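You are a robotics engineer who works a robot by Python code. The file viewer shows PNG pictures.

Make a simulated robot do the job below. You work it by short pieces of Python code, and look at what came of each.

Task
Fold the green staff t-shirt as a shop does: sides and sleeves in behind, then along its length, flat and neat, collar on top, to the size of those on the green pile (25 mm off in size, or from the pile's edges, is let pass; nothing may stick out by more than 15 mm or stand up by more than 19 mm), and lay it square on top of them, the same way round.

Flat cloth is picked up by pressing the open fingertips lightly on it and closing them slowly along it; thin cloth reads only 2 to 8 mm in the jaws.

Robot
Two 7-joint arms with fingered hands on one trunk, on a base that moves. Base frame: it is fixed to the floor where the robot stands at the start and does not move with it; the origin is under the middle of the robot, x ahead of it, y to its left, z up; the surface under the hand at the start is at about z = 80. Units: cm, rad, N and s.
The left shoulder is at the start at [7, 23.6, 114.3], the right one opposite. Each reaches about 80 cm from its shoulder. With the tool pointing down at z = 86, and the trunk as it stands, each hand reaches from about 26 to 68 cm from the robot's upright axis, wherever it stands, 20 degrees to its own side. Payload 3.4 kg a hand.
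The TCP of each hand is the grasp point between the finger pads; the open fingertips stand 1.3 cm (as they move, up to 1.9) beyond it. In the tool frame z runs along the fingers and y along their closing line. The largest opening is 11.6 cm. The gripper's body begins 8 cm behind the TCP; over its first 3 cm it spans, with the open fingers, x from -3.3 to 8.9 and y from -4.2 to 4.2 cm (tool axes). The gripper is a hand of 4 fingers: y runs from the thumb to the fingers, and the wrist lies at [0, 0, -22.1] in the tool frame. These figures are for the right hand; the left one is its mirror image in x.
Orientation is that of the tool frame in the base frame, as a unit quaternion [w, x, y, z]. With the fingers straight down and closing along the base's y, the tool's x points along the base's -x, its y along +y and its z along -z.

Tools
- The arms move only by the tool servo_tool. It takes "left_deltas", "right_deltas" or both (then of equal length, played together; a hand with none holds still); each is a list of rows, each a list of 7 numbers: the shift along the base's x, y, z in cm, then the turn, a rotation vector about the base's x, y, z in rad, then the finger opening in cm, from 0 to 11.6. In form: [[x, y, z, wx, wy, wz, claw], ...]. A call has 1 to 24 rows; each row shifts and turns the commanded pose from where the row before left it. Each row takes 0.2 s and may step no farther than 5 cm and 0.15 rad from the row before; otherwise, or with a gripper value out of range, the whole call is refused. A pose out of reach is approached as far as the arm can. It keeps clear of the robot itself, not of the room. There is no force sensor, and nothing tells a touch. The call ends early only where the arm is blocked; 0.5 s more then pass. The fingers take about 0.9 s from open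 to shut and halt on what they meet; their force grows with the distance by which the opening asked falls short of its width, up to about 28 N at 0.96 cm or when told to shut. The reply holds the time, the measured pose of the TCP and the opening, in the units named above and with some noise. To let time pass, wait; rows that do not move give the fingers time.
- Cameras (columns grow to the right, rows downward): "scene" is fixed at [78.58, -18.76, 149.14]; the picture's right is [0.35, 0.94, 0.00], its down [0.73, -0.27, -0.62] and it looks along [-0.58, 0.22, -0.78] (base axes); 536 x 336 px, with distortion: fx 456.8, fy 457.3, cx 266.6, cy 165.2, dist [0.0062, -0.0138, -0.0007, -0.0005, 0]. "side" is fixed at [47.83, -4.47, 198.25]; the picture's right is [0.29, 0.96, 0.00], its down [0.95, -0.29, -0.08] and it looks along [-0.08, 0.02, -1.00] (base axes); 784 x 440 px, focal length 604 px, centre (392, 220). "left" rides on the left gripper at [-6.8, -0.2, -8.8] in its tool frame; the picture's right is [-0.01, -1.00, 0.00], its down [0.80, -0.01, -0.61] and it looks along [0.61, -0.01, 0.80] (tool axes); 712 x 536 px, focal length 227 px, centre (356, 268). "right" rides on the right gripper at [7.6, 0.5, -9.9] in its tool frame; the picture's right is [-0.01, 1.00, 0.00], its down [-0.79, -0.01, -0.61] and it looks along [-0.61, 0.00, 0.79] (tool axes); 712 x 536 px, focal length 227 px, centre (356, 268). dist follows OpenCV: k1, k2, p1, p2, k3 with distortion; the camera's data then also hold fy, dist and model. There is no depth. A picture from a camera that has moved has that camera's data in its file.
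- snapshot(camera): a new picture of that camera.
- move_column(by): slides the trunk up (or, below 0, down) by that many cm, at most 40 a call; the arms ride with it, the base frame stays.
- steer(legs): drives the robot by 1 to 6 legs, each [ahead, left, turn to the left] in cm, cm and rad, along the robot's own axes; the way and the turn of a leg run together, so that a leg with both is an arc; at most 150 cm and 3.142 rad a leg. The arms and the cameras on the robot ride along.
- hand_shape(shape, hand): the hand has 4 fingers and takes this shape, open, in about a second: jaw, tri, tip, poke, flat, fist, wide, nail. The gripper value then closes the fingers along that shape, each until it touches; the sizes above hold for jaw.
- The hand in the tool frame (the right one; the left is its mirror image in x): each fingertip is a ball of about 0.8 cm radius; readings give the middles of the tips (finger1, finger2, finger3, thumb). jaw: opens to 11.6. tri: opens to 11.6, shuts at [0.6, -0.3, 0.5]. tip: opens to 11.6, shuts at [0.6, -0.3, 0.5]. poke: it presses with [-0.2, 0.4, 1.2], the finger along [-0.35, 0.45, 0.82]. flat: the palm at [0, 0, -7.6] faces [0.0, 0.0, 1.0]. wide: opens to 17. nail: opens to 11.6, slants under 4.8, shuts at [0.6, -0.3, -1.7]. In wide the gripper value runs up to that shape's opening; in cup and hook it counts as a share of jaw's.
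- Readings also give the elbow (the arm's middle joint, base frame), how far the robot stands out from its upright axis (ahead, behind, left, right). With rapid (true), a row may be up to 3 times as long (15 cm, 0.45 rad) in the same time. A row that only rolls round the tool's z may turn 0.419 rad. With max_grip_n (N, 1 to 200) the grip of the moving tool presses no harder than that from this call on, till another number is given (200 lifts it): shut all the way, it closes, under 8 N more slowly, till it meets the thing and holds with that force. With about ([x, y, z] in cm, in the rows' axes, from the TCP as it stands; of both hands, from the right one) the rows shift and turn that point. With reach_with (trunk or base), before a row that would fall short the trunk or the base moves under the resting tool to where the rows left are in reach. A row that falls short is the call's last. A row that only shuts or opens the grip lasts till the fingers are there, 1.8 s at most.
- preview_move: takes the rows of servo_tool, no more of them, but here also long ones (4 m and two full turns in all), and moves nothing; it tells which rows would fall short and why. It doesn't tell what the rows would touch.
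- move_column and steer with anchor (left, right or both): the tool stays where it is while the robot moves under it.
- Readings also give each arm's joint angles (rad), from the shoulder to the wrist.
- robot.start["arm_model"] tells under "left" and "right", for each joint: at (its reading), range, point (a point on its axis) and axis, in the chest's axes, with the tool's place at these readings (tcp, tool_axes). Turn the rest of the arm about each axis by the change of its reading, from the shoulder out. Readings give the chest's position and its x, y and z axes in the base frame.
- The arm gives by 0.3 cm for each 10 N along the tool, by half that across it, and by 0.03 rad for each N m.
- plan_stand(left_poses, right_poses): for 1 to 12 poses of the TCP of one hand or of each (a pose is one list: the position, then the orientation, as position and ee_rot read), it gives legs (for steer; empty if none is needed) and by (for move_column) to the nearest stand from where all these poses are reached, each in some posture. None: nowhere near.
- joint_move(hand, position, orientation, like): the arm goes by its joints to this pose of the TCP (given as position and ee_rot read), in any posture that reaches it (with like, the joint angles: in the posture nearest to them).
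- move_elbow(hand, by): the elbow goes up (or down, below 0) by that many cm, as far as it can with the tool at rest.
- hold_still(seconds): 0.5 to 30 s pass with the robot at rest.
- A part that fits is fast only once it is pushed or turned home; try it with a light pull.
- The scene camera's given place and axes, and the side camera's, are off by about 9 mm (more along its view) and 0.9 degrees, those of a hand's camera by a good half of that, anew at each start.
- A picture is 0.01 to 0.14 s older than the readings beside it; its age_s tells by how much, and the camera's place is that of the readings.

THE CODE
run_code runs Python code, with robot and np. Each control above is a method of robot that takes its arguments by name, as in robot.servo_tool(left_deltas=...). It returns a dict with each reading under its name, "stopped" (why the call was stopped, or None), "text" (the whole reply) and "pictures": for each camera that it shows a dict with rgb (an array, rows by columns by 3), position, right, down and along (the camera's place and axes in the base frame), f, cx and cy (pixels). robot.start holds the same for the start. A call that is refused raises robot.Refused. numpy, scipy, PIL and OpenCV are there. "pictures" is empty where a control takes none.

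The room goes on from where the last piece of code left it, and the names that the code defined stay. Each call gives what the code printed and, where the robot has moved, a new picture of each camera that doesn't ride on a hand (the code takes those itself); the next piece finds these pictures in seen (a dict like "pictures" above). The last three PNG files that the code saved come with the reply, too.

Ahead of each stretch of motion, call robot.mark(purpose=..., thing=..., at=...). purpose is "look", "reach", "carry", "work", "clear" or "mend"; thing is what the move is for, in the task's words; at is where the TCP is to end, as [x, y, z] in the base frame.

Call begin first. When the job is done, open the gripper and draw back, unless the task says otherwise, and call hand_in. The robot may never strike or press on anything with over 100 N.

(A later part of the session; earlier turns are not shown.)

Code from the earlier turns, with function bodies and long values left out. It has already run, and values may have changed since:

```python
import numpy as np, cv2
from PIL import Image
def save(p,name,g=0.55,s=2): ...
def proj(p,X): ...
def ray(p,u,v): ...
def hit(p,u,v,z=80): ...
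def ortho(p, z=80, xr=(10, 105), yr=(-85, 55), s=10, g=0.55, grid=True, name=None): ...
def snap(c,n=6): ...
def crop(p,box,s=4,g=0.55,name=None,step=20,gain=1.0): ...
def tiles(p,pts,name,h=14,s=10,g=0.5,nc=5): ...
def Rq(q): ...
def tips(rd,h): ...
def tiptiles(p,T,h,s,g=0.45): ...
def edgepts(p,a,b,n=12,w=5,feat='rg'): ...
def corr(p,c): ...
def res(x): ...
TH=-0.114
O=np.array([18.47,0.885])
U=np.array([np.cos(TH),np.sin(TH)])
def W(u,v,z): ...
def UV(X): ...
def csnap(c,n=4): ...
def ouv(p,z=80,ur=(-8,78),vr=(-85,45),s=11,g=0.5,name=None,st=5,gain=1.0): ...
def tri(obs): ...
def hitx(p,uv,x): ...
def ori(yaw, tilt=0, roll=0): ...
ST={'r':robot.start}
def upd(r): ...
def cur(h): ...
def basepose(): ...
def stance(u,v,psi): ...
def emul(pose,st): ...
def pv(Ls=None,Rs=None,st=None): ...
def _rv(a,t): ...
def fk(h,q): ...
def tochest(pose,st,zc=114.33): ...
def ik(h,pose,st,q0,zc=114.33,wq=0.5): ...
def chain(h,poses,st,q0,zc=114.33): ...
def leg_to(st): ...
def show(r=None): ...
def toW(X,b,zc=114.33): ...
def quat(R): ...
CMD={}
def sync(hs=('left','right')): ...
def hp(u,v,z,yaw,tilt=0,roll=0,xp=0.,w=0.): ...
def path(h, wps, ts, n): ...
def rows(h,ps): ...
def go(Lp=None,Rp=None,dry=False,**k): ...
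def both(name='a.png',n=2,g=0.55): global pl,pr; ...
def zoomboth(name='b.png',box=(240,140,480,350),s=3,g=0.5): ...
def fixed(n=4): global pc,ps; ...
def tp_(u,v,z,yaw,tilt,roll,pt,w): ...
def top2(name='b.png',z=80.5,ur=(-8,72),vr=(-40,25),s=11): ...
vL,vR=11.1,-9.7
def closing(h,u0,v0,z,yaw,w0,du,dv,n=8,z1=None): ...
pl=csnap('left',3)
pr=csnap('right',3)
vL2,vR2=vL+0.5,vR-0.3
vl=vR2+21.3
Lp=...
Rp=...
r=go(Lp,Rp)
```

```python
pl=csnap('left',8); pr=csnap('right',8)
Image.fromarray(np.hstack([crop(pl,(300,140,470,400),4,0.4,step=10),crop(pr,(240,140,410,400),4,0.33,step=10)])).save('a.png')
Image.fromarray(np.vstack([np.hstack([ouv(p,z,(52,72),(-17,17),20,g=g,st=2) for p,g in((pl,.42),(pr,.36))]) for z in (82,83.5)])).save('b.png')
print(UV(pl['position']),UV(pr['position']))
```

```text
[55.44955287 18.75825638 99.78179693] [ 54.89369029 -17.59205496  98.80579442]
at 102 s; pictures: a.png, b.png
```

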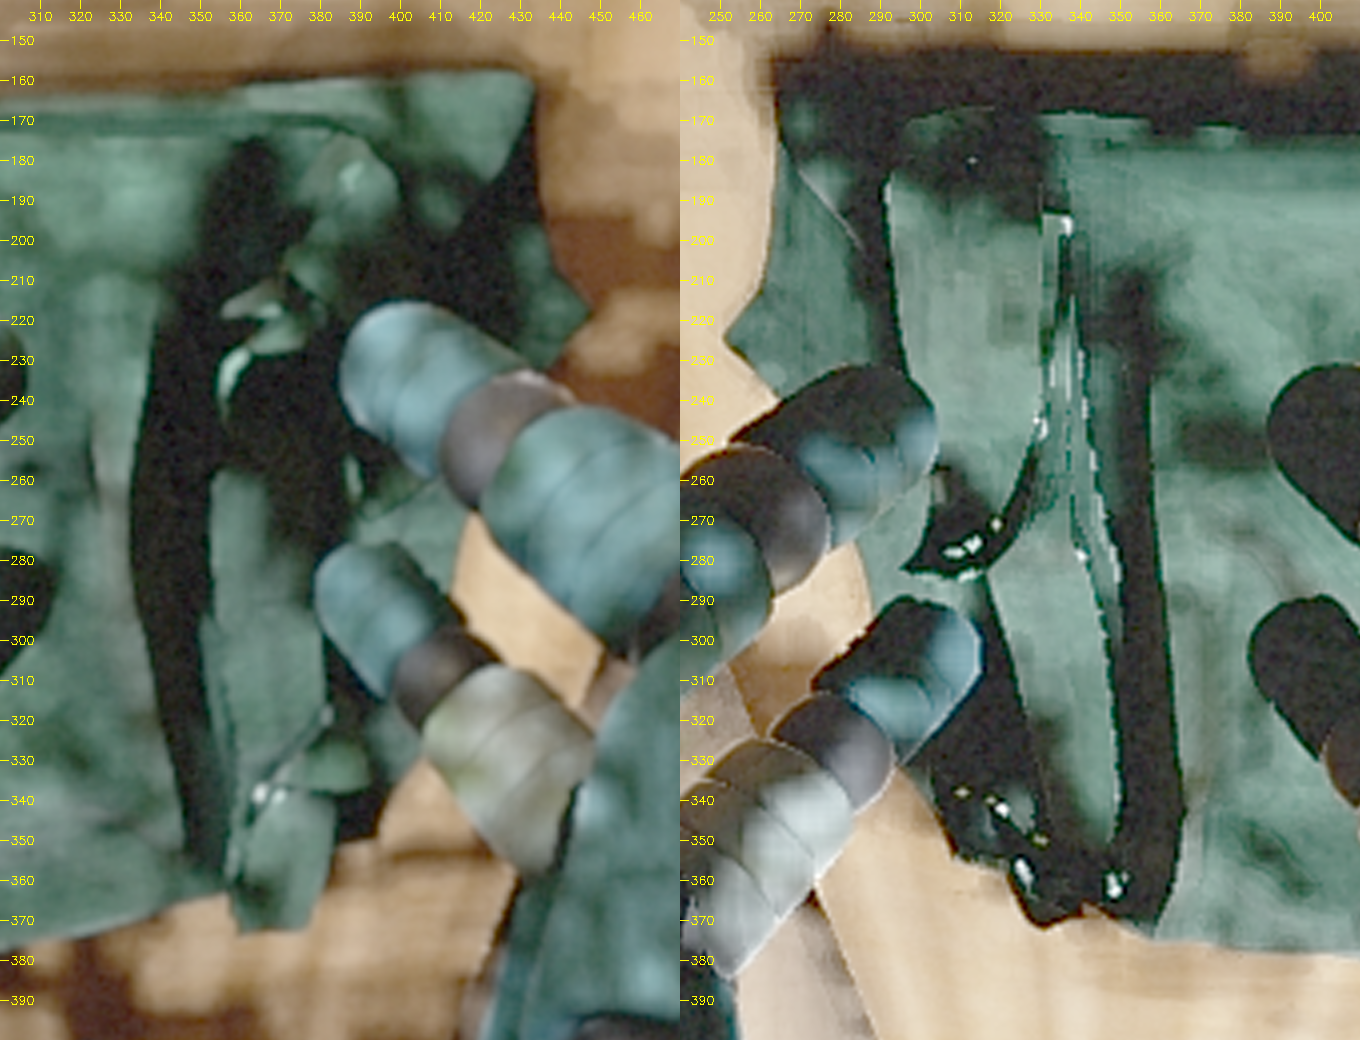

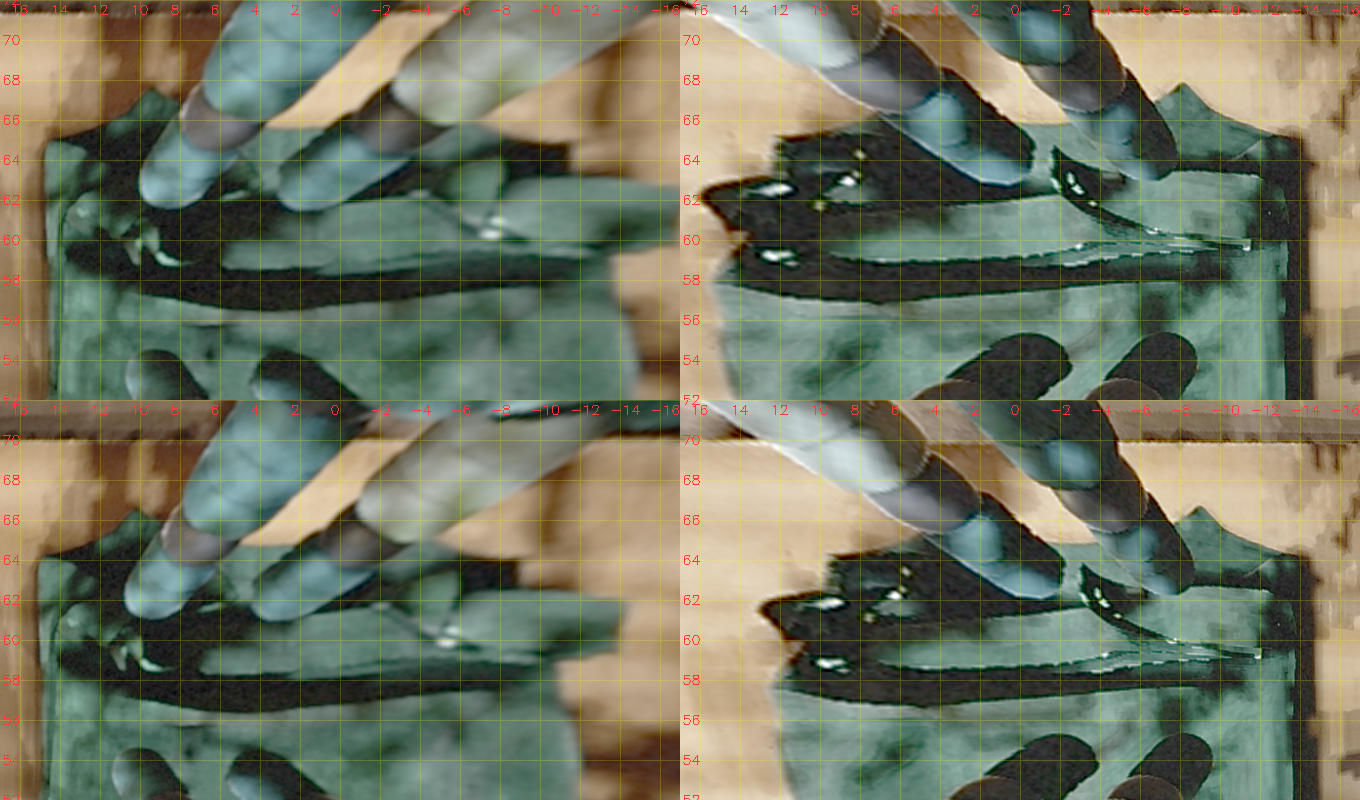

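```python
vL,vR=10.5,-9.9
Lp=path('left',[hp(38,vL,87,90,0,-14,w=3.2),hp(35.3,vL,83.6,90,0,-15,w=3.2),hp(35.3,vL,81.4,90,0,-15,w=3.2)],[.5,.72,1],14)
Rp=path('right',[hp(38,vR,87,90,0,-14,w=3.2),hp(35.3,vR,83.6,90,0,-15,w=3.2),hp(35.3,vR,81.4,90,0,-15,w=3.2)],[.5,.72,1],14)
robot.mark(purpose='reach',thing='fold of the green t-shirt',at=Lp[-1][0].round(1).tolist())
r=go(Lp,Rp); both(n=4,g=0.45); zoomboth(box=(230,130,480,400),s=2.8,g=0.4)
```

```text
t 105.3 stopped None base uv [-6.5  1. ] psi 0.6 chest z 114.23
left [34.99 10.49 82.04] w 3.23 q [ 1.41  0.68 -1.78  2.11 -2.1   1.35  1.52] elb [ 23.  40. 110.]
   tips [[32.83, 12.39, 80.83], [32.78, 8.53, 80.9], [37.46, 8.6, 82.17], [37.4, 12.36, 82.15]]
right [34.96 -9.93 82.11] w 3.21 q [ 1.61  0.69 -1.98  2.14 -2.03  1.23  1.58] elb [ 24. -38. 114.]
   tips [[32.83, -11.84, 80.99], [32.69, -8.05, 80.94], [37.39, -7.99, 82.43], [37.44, -11.77, 82.29]]
  err left [-0.18  0.01  0.16] [-0.005  0.004  0.002]
  err right [-0.22 -0.01  0.23] [-0.003  0.002 -0.005]
at 105 s; pictures: scene, side, a.png, b.png
```

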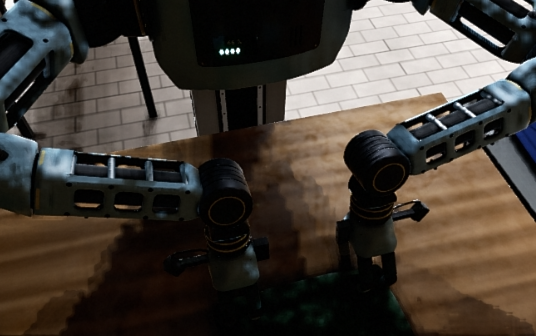

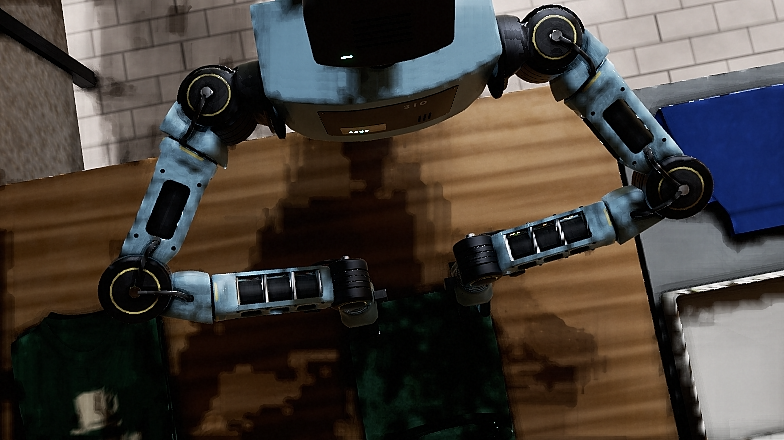

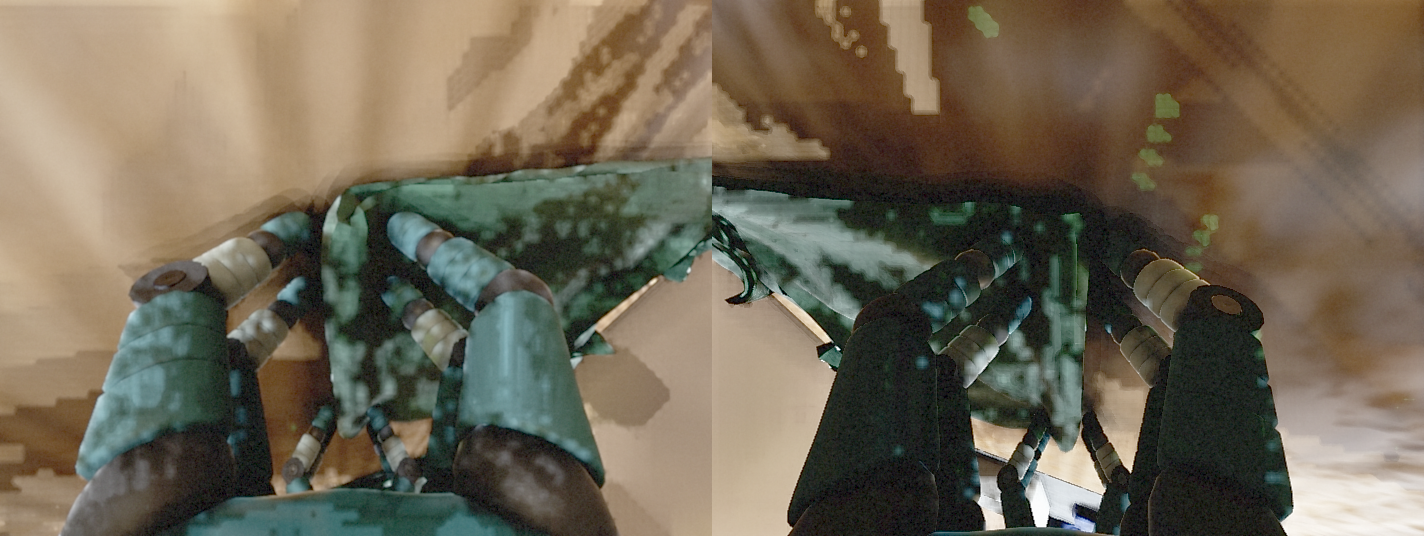

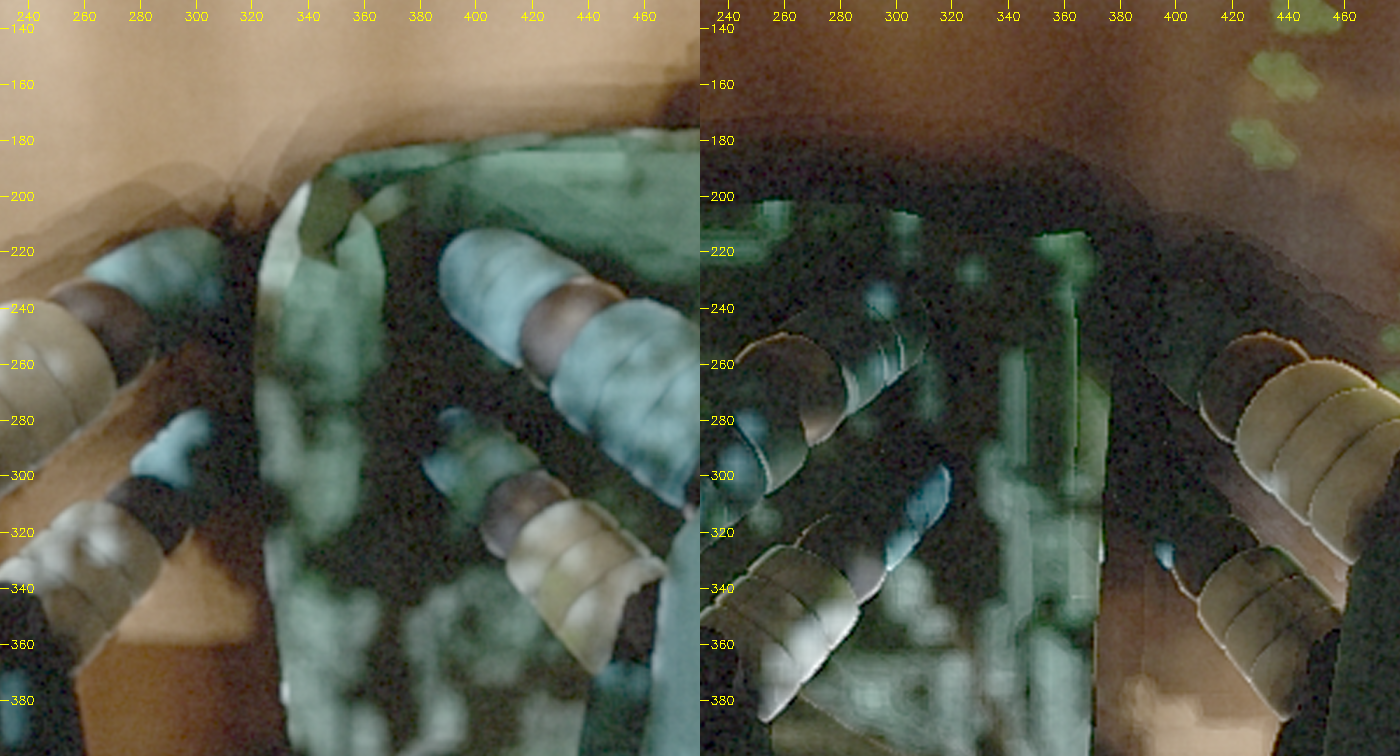

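```python
def closing2(u0,v0,z0,z1,w0,du,roll,n=9):
    out=[]
    for i in range(1,n+4):
        f=min(1,i/n); g=min(1,max(0,(i-1)/n))
        out.append(hp(u0+du*f,v0,z0+(z1-z0)*f,90,0,roll,w=w0*(1-g)))
    return out
Lp=closing2(35.3,vL,81.4,81.6,3.2,0.9,-15); Rp=closing2(35.3,vR,81.4,81.65,3.2,0.9,-15)
robot.mark(purpose='work',thing='pinch the fold of the green t-shirt',at=Lp[-1][0].round(1).tolist())
r=go(Lp,Rp); both(n=3,g=0.42); zoomboth(box=(230,130,480,400),s=2.8,g=0.38)
print(r['left_fingertips'],r['right_fingertips'])
```

```text
t 109.1 stopped None base uv [-6.5  1. ] psi 0.6 chest z 114.23
left [35.82 10.42 82.24] w 1.63 q [ 1.42  0.68 -1.76  2.08 -2.09  1.35  1.5 ] elb [ 23.  40. 110.]
   tips [[34.93, 12.27, 81.98], [35.04, 8.55, 81.81], [36.85, 8.48, 82.26], [36.88, 12.33, 82.3]]
right [35.89 -9.9  82.27] w 1.69 q [ 1.62  0.68 -1.97  2.11 -2.01  1.22  1.55] elb [ 24. -38. 114.]
   tips [[35.18, -11.83, 82.09], [35.22, -8.02, 81.94], [37.14, -8.05, 82.25], [37.11, -11.68, 82.42]]
  err left [-0.26 -0.05  0.16] [-0.005  0.004  0.002]
  err right [-0.18  0.02  0.14] [-0.003  0.002 -0.005]
[[-1.86, 0.92, 0.01], [1.86, 0.87, 0.23], [1.94, -1.0, 0.25], [-1.91, -1.05, 0.21]] [[1.94, 0.72, 0.0], [-1.87, 0.74, 0.14], [-1.85, -1.2, 0.33], [1.78, -1.22, 0.18]]
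at 109 s; pictures: scene, side, a.png, b.png
```

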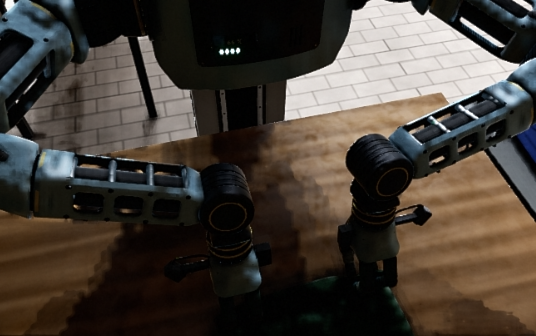

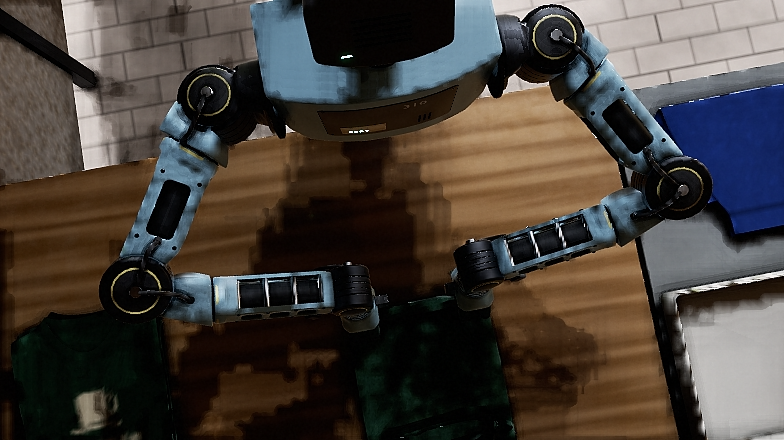

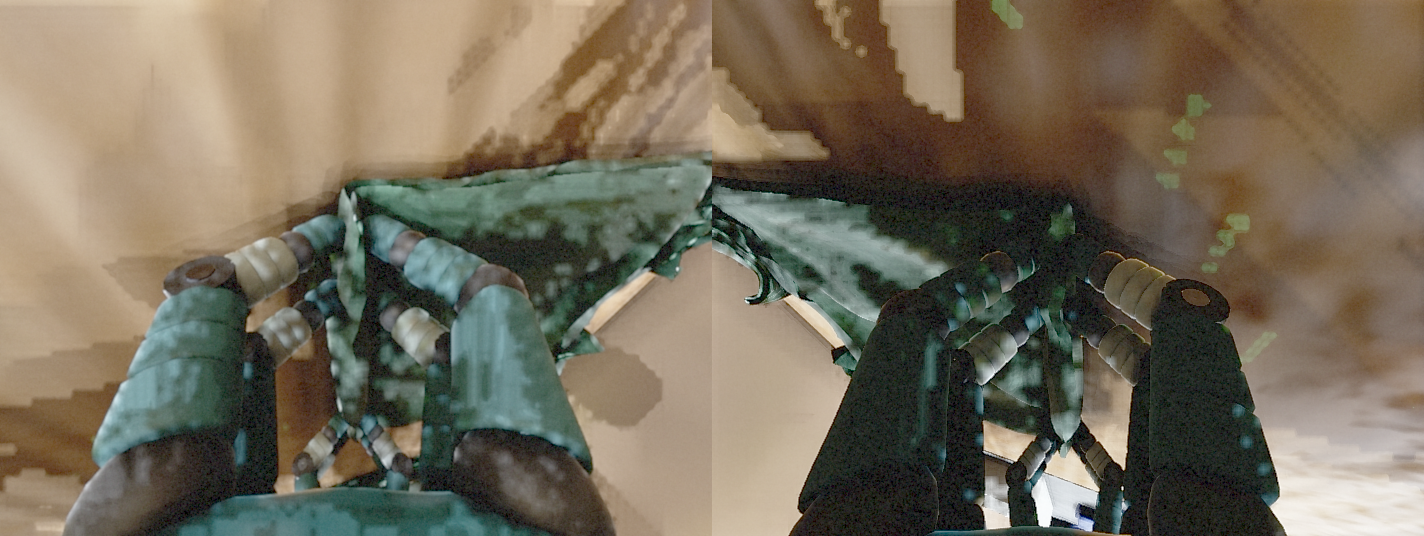

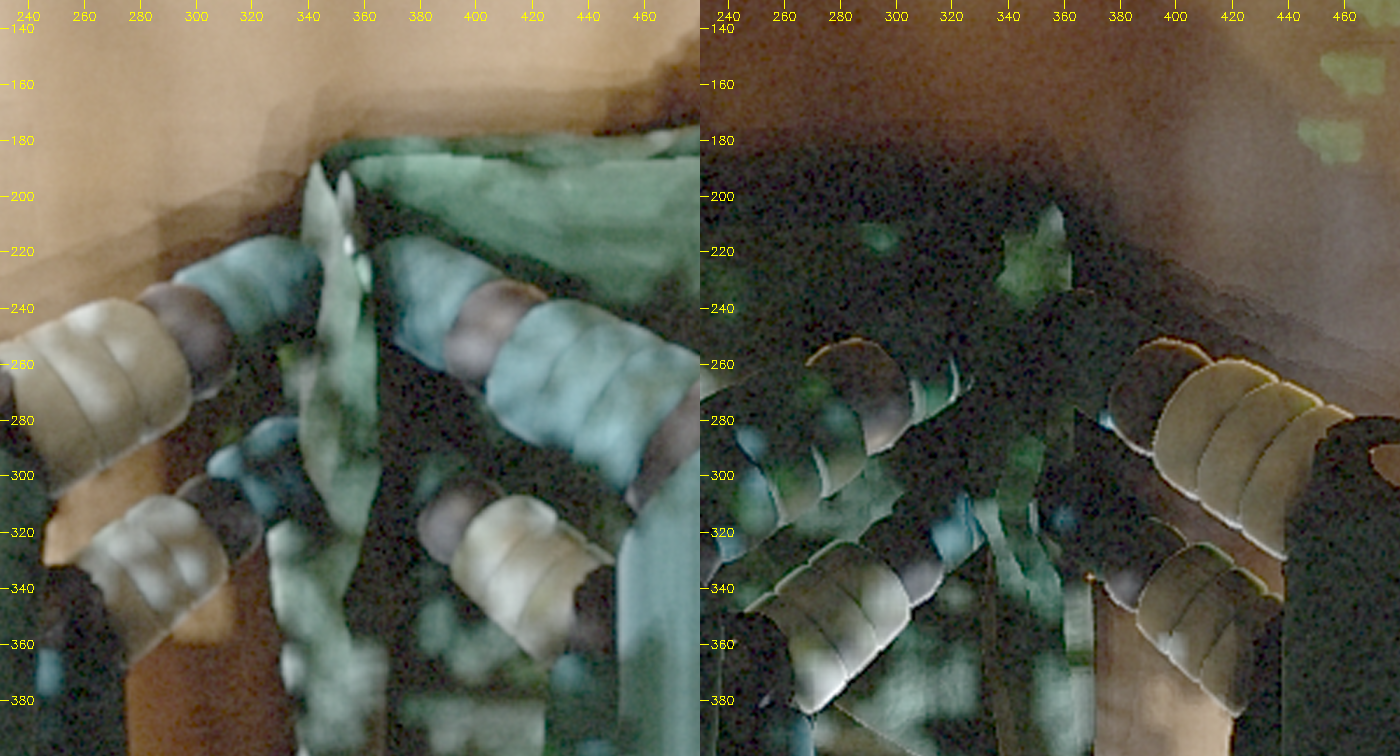

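```python
sp=vL-vR
for rl in (0,-10):
    A=[hp(35,vL,95,90,0,-8),hp(27,vL,121,90,0,rl)];B=[hp(35,vR,95,90,0,-8),hp(27,vR,121,90,0,rl)]
    print(rl,pv(A,B))
vc=-62.4
for (u0,v0,psi) in ((-5,-48.5,-6),(-5,-47,-10),(-4,-46,-12)):
    st3=stance(u0,v0,psi)
    A=[hp(24,vc+sp/2,121,90,0,-5),hp(42,vc+sp/2,104,90,0,-5),hp(59.5,vc+sp/2,85.5,90,0,-8),hp(63,vc+sp/2,86,90,0,-15)]
    B=[hp(24,vc-sp/2,121,90,0,-5),hp(42,vc-sp/2,104,90,0,-5),hp(59.5,vc-sp/2,85.5,90,0,-8),hp(63,vc-sp/2,86,90,0,-15)]
    print(u0,v0,psi,pv(A,B,st3))
    c,s=np.cos(np.radians(psi)),np.sin(np.radians(psi))
    t=(2-u0-21.5*s)/c; print('   base side at the leg v=%.1f'%(v0+t*s-21.5*c),' column gap %.1f'%(-2.4-(u0-4.5*c+10.5*abs(s))))
    chain('left',[A[2]],st3,ST['r']['left_joint angles']);chain('right',[B[2]],st3,ST['r']['right_joint angles'])
```

```text
0 every row is in reach
-10 every row is in reach
-5 -48.5 -6 left hand would fall short: row 4 (row 4: the arm is stretched; short by 3.6 cm and 0.122 rad; no clear posture reaches the last pose from here; it does with the base 10.0 cm ahead and 0.0 to the left; it does with the tool turned by [0.0, -0.524, 0.0] rad about the base axes; with reach_with the robot looks for a place from which the rows are in reach)
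   base side at the leg v=-70.9  column gap 6.0
left [ 1.45 -0.25 -1.56  0.22 -1.71  1.34  0.59] err 0.57 elbow [ 32.  14. 111.] wrist [ 61.   3. 108.] d 58.0
right [ 1.46  0.14 -1.58  0.47 -1.63  1.33  0.23] err 0.01 elbow [ 34. -25. 111.] wrist [ 64. -18. 108.] d 57.5
-5 -47 -10 right hand would fall short: row 3, 4 (row 3: the arm is stretched; short by 0.9 cm and 0.0 rad; no clear posture reaches the last pose from here; it does with the base 10.0 cm ahead and 0.0 to the left; it does with the tool turned by [0.035, -0.524, 0.0] rad about the base axes; with reach_with the robot looks for a place from which the rows are in reach)
   base side at the leg v=-70.1  column gap 5.2
left [ 1.46 -0.12 -1.59  0.37 -1.69  1.35  0.68] err 0.04 elbow [ 33.  17. 111.] wrist [ 61.   6. 108.] d 57.8
right [ 1.45 -0.04 -1.54  0.21 -1.64  1.31  0.08] err 0.79 elbow [ 34. -20. 111.] wrist [ 64. -15. 108.] d 58.0
-4 -46 -12 right hand would fall short: row 3, 4 (row 3: the arm is stretched; short by 0.7 cm and 0.0 rad; no clear posture reaches the last pose from here; it does with the base 10.0 cm ahead and 0.0 to the left; it does with the tool turned by [0.052, -0.524, 0.0] rad about the base axes; with reach_with the robot looks for a place from which the rows are in reach)
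   base side at the leg v=-69.3  column gap 3.8
left [ 1.47  0.03 -1.64  0.64 -1.68  1.36  0.84] err 0.01 elbow [ 34.  22. 112.] wrist [ 60.   6. 108.] d 56.6
right [ 1.45 -0.06 -1.54  0.21 -1.64  1.31  0.07] err 0.71 elbow [ 34. -19. 111.] wrist [ 63. -14. 108.] d 58.0
at 109 s; pictures: scene, side
```

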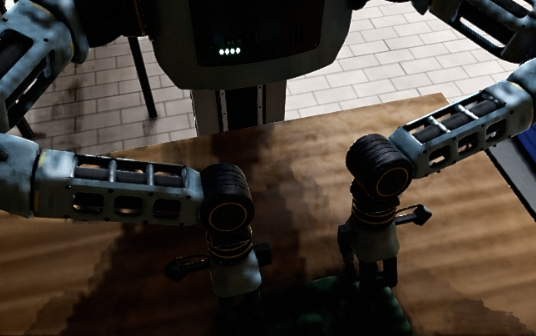

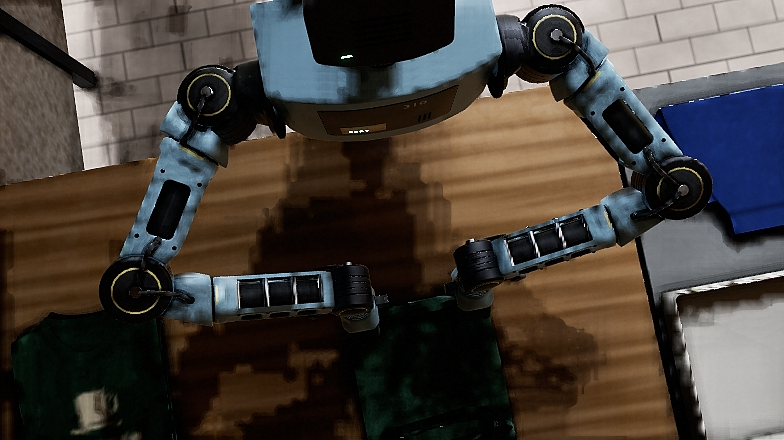

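```python
Lp=path('left',[hp(36.5,vL,86,90,0,-13),hp(34,vL,104,90,0,-6),hp(30,vL,116,90,0,-3),hp(29,vL,121.5,90,0,-3)],[.16,.52,.8,1],24)
Rp=path('right',[hp(36.5,vR,86,90,0,-13),hp(34,vR,104,90,0,-6),hp(30,vR,116,90,0,-3),hp(29,vR,121.5,90,0,-3)],[.16,.52,.8,1],24)
robot.mark(purpose='carry',thing='folded green t-shirt',at=W(58.5,-52.2,86).round(1).tolist())
r=go(Lp,Rp); both(n=2,g=0.45)
pc=csnap('scene',2); crop(pc,(150,120,536,336),3,0.38,'b.png')
```

```text
t 115.0 stopped None base uv [-6.5  1. ] psi 0.6 chest z 114.23
left [ 28.81  10.52 122.02] w 1.59 q [ 2.4   0.56 -1.56  1.7  -0.84  1.88  1.25] elb [ 17.  37. 132.]
   tips [[27.93, 12.44, 121.76], [27.96, 8.66, 121.74], [29.82, 8.58, 121.82], [29.87, 12.43, 121.87]]
right [ 28.86  -9.9  122.12] w 1.65 q [ 2.43  0.61 -1.58  1.72 -0.83  1.89  1.24] elb [ 17. -36. 132.]
   tips [[28.19, -11.78, 122.02], [28.13, -8.03, 121.93], [30.08, -8.05, 121.85], [29.93, -11.71, 121.93]]
  err left [-0.16  0.04  0.02] [ 0.001 -0.003  0.001]
  err right [-0.11  0.02  0.12] [-0.004 -0.005  0.001]
at 116 s; pictures: scene, side, a.png, b.png
```

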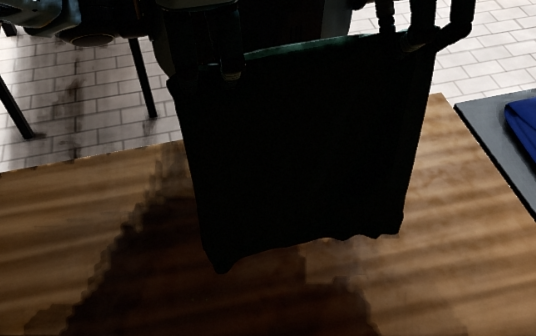

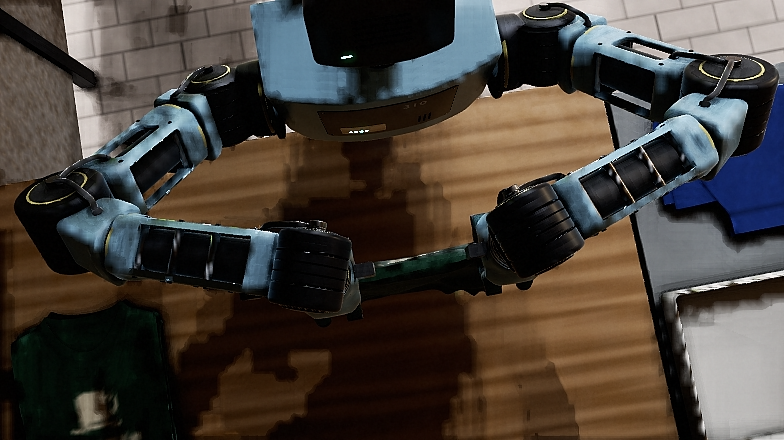

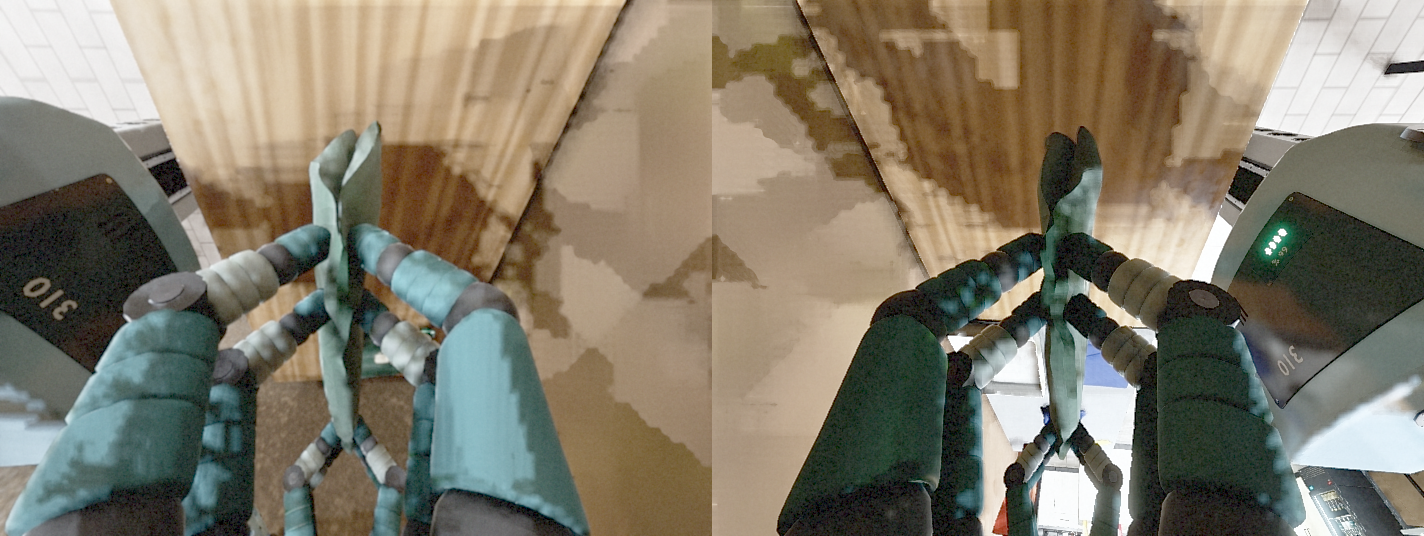

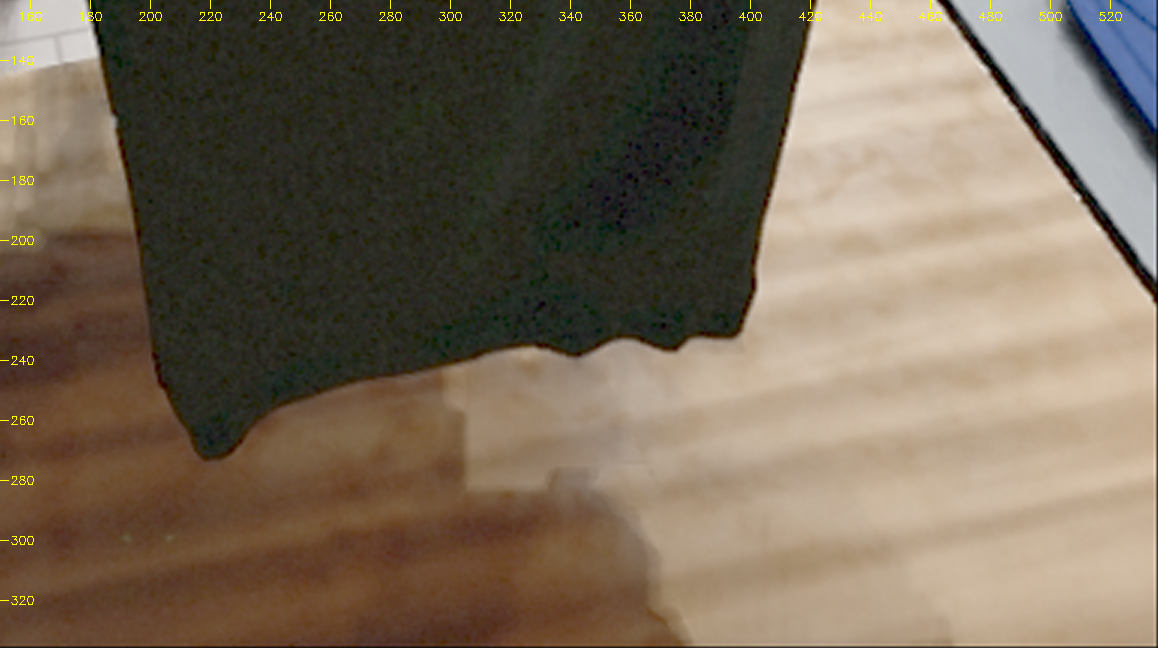

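```python
ps=csnap('side',2); pc=csnap('scene',3)
crop(ps,(290,230,560,340),5,0.38,'a.png',step=10)
crop(pc,(150,20,470,290),4,0.3,'b.png',gain=2)
def hitu(p,uv,u):
    d=ray(p,*uv); t=(u-(p['position'][:2]-O)@U)/(d[:2]@U); return UV(p['position']+d*t)
for q in [(220,273),(203,247),(240,256),(300,240),(328,235),(343,238),(375,236),(396,232),(402,215)]: print(q,hitu(pc,q,29).round(1),hitu(pc,q,31).round(1),hitu(pc,q,33).round(1))
```

```text
(220, 273) [ 29.  -11.6  80.9] [ 31.  -11.7  85. ] [ 33.  -11.8  89.2]
(203, 247) [ 29.  -13.4  90.4] [ 31.  -13.4  94. ] [ 33.  -13.4  97.6]
(240, 256) [29.  -8.1 85.1] [31.  -8.4 89. ] [33.  -8.7 93. ]
(300, 240) [29.   1.6 85.9] [31.   0.7 89.8] [33.  -0.2 93.7]
(328, 235) [29.   6.3 85.5] [31.   5.2 89.4] [33.   4.  93.3]
(343, 238) [29.   9.2 83.3] [31.   7.9 87.3] [33.   6.5 91.3]
(375, 236) [29.  15.4 81.3] [31.  13.6 85.5] [33.  11.9 89.6]
(396, 232) [29.  19.3 81. ] [31.  17.4 85.1] [33.  15.4 89.3]
(402, 215) [29.  19.  86.6] [31.  17.  90.4] [33.  15.1 94.3]
at 120 s; pictures: a.png, b.png
```

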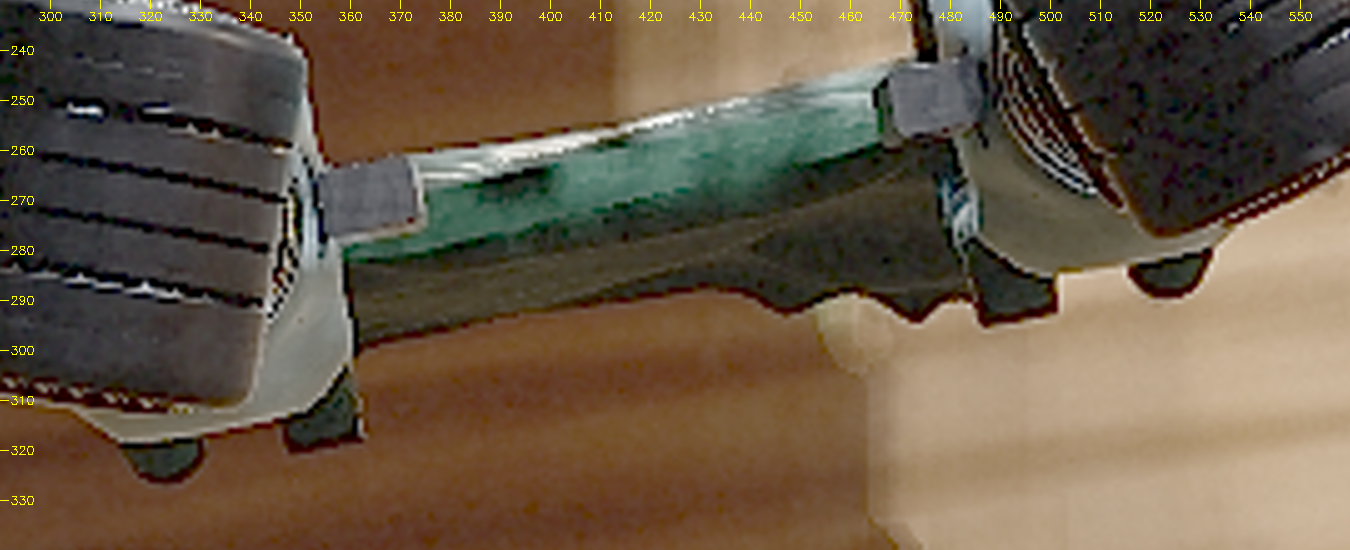

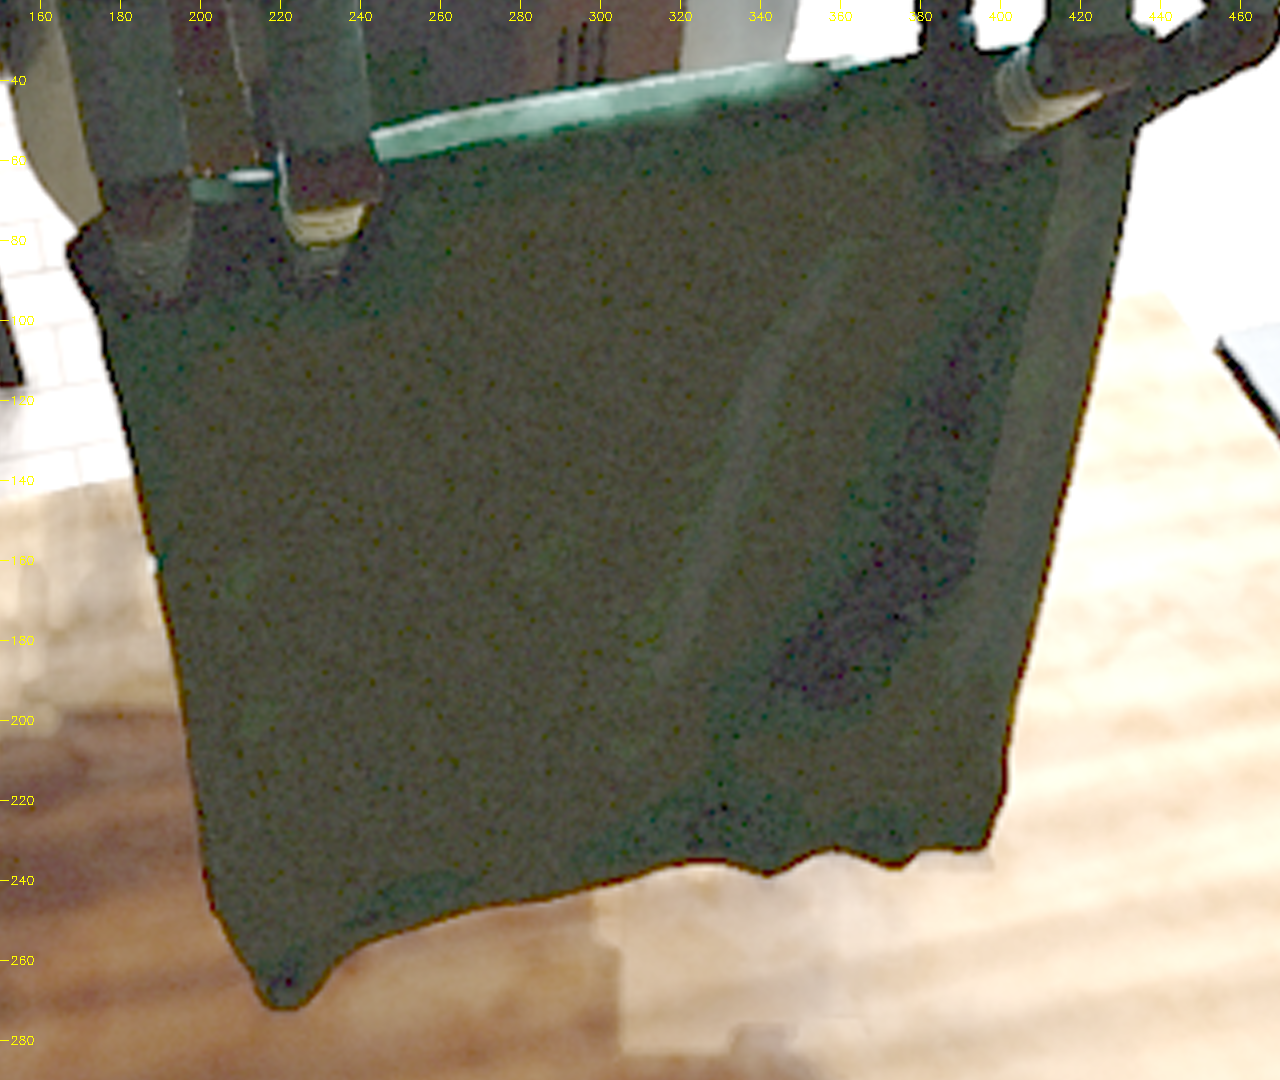

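```python
st3=stance(-3.2,-49.0,-7)
vl,vr=-52.4,-72.8
A=[hp(22.5,vl,118,90,0,-3),hp(22.5,vl,113.7,90,0,-3),hp(29,vl,113.7,90,0,-3),hp(42,vl,102,90,0,-3),hp(58.5,vl,85.5,90,0,-6)]
B=[hp(22.5,vr,118,90,0,-3),hp(22.5,vr,113.7,90,0,-3),hp(29,vr,113.7,90,0,-3),hp(42,vr,102,90,0,-3),hp(58.5,vr,85.5,90,0,-6)]
t=pv(A,B,st3); print(t)
if 'every row' in t:
    robot.mark(purpose='carry',thing='folded green t-shirt',at=W(58.5,vl,86).round(1).tolist())
    r=upd(robot.steer(legs=[leg_to(st3)])); show(); sync()
    for h in CMD: CMD[h]=(CMD[h][0],CMD[h][1],0.)
    both(n=2,g=0.48)
    Image.fromarray(np.hstack([ouv(pl,82.8,(15,70),(-85,-40),15,g=0.5),ouv(pr,82.8,(15,70),(-85,-40),15,g=0.5)])).save('b.png')
```

```text
every row is in reach
t 127.9 stopped stopped in leg 1: the robot was blocked (the scanner: something stands in an arm's way); the commanded pose is now the measured one base uv [ -3.  -46.9] psi -7.0 chest z 114.23
left [ 32.78 -41.85 122.03] w 1.54 q [ 2.4   0.56 -1.56  1.7  -0.84  1.88  1.26] elb [ 25. -14. 132.]
   tips [[31.97, -39.75, 121.76], [31.7, -43.59, 121.76], [33.55, -43.9, 121.84], [33.94, -39.97, 121.89]]
right [ 30.18 -62.05 122.15] w 1.65 q [ 2.43  0.61 -1.58  1.72 -0.83  1.89  1.24] elb [ 15. -86. 132.]
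   tips [[29.28, -63.84, 122.05], [29.69, -60.11, 121.96], [31.62, -60.37, 121.88], [31.02, -63.98, 121.96]]
at 128 s; pictures: scene, side, a.png, b.png
```

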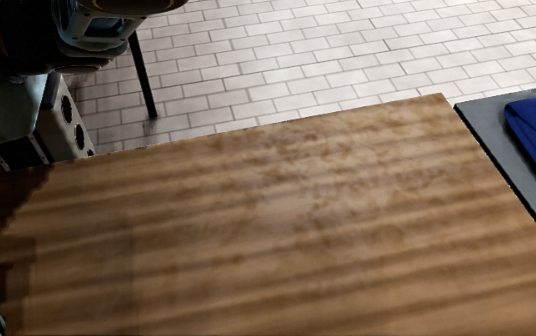

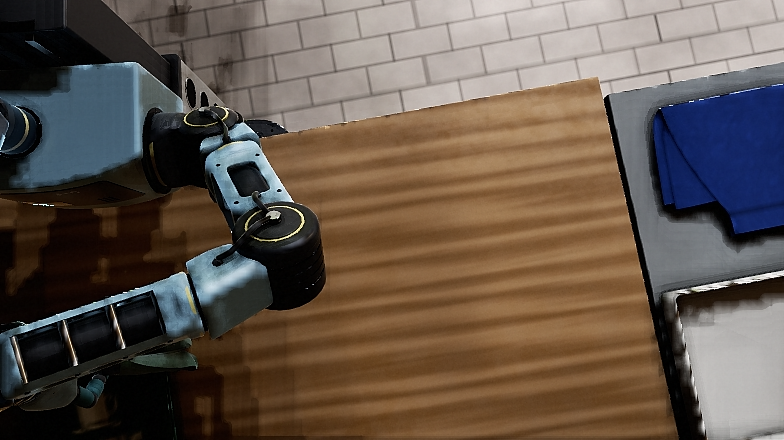

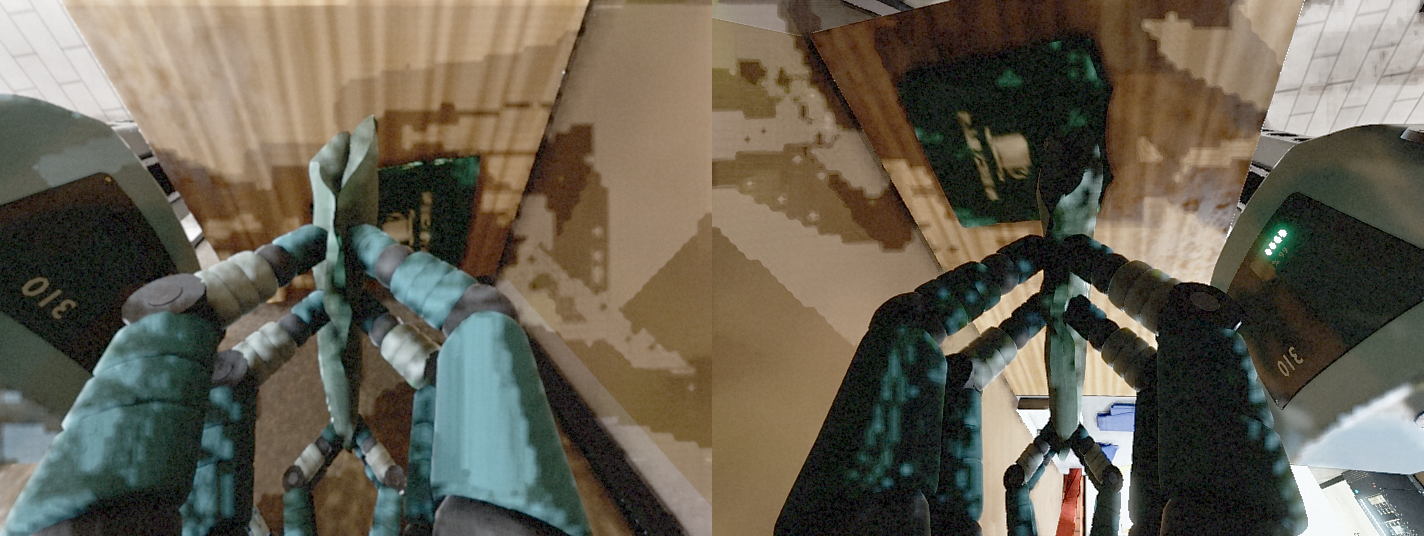

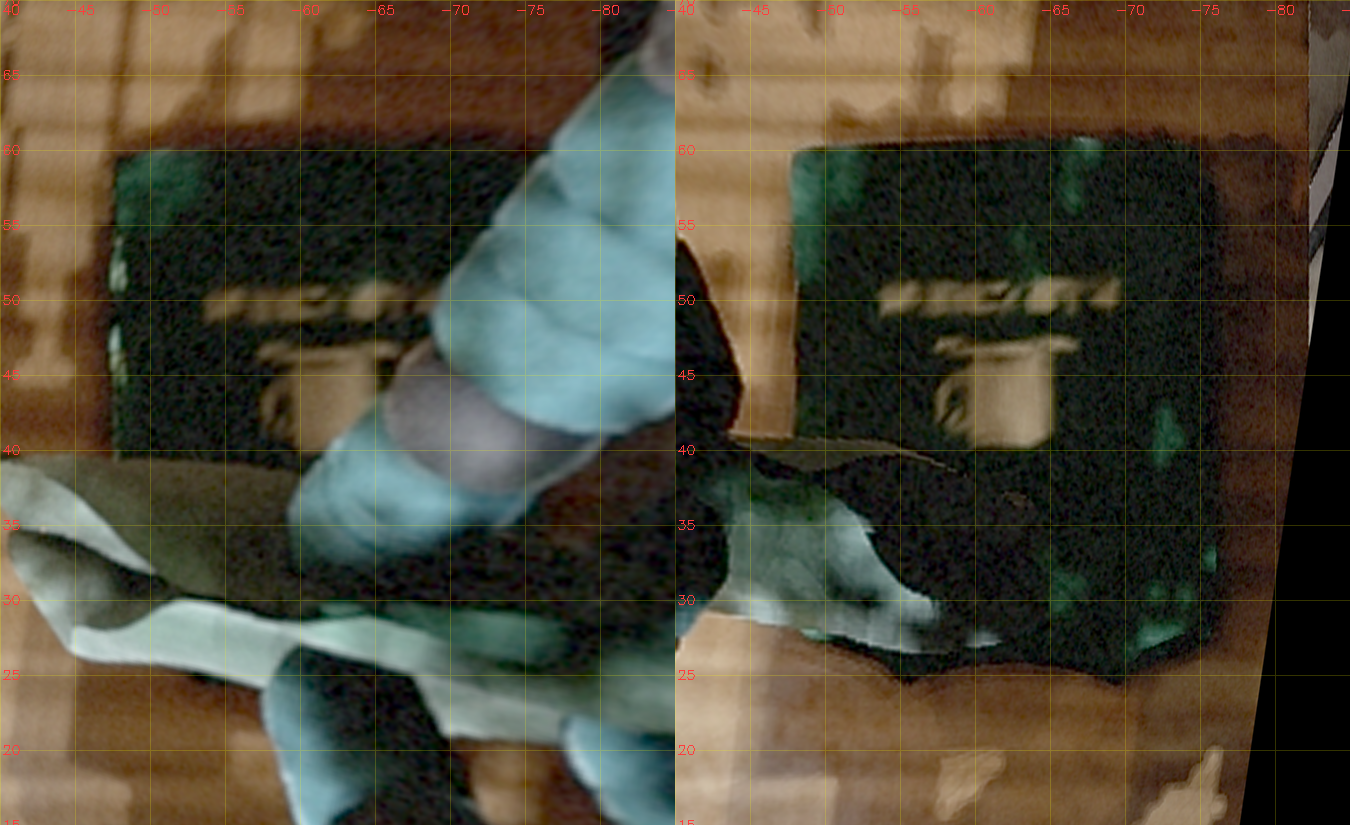

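```python
print(ST['r']['text'])
pl=csnap('left',4); pr=csnap('right',4)
print(UV(pl['position']).round(1),UV(pr['position']).round(1))
o=crop(pl,(0,150,712,536),2,0.5)
for X,c in((W(15,-86,126),(255,0,0)),(W(15,-95,120),(0,255,0)),(W(30,-75,128),(0,0,255))):
    q=proj(pl,X); print(q.round()); cv2.circle(o,(int(q[0]*2),int((q[1]-150)*2)),6,c,2)
Image.fromarray(o).save('a.png'); crop(pr,(0,0,712,400),2,0.5,'b.png')
b=basepose()
for h in('left','right'): print(h,[toW(x,b).round(0).tolist() for x in fk(h,np.array(ST['r'][h+'_joint angles']))[2]])
```

```text
time_s: 127.9
left_position: [46.28, -44.42, 122.03]
left_ee_rot: [0.016, -0.618, 0.786, -0.022]
left_width: 1.54
left_shape: jaw
left_fingertips: [[-1.98, 1.08, 0.21], [1.86, 0.87, 0.23], [1.94, -1.0, 0.25], [-2.01, -0.91, 0.19]]
left_joint angles: [2.403, 0.562, -1.555, 1.696, -0.838, 1.88, 1.257]
left_elbow: [41.2, -16.1, 132.5]
right_position: [41.4, -64.2, 122.15]
right_ee_rot: [0.016, -0.618, 0.786, -0.024]
right_width: 1.65
right_shape: jaw
right_fingertips: [[1.88, 0.68, 0.07], [-1.87, 0.74, 0.14], [-1.85, -1.2, 0.33], [1.81, -1.05, 0.26]]
right_joint angles: [2.431, 0.609, -1.581, 1.723, -0.831, 1.887, 1.236]
right_elbow: [23.4, -86.5, 132.5]
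trunk travel left (down, up): [-64.9, 29.1]
robot x, y, heading: [10.13, -45.37, -0.237]
stands out: [40.0, 26.0, 42.0, 43.0]
chest position: [10.17, -45.39, 114.23]
chest axes: [[0.9723, -0.2337, -0.0023], [0.2337, 0.9723, 0.0001], [0.0023, -0.0006, 1.0]]
stopped in leg 1: the robot was blocked (the scanner: something stands in an arm's way); the commanded pose is now the measured one
[ 33.8 -34.9 129.9] [ 28.6 -69.1 130. ]
[271. 527.]
[294. 485.]
[362. 532.]
left [[6.0, -31.0, 114.0], [7.0, -24.0, 114.0], [12.0, -21.0, 119.0], [24.0, -14.0, 133.0], [28.0, -22.0, 138.0], [31.0, -42.0, 144.0], [31.0, -42.0, 139.0]]
right [[2.0, -65.0, 114.0], [1.0, -71.0, 114.0], [5.0, -76.0, 119.0], [15.0, -86.0, 133.0], [20.0, -79.0, 138.0], [28.0, -62.0, 145.0], [29.0, -62.0, 139.0]]
at 128 s; pictures: a.png, b.png
```

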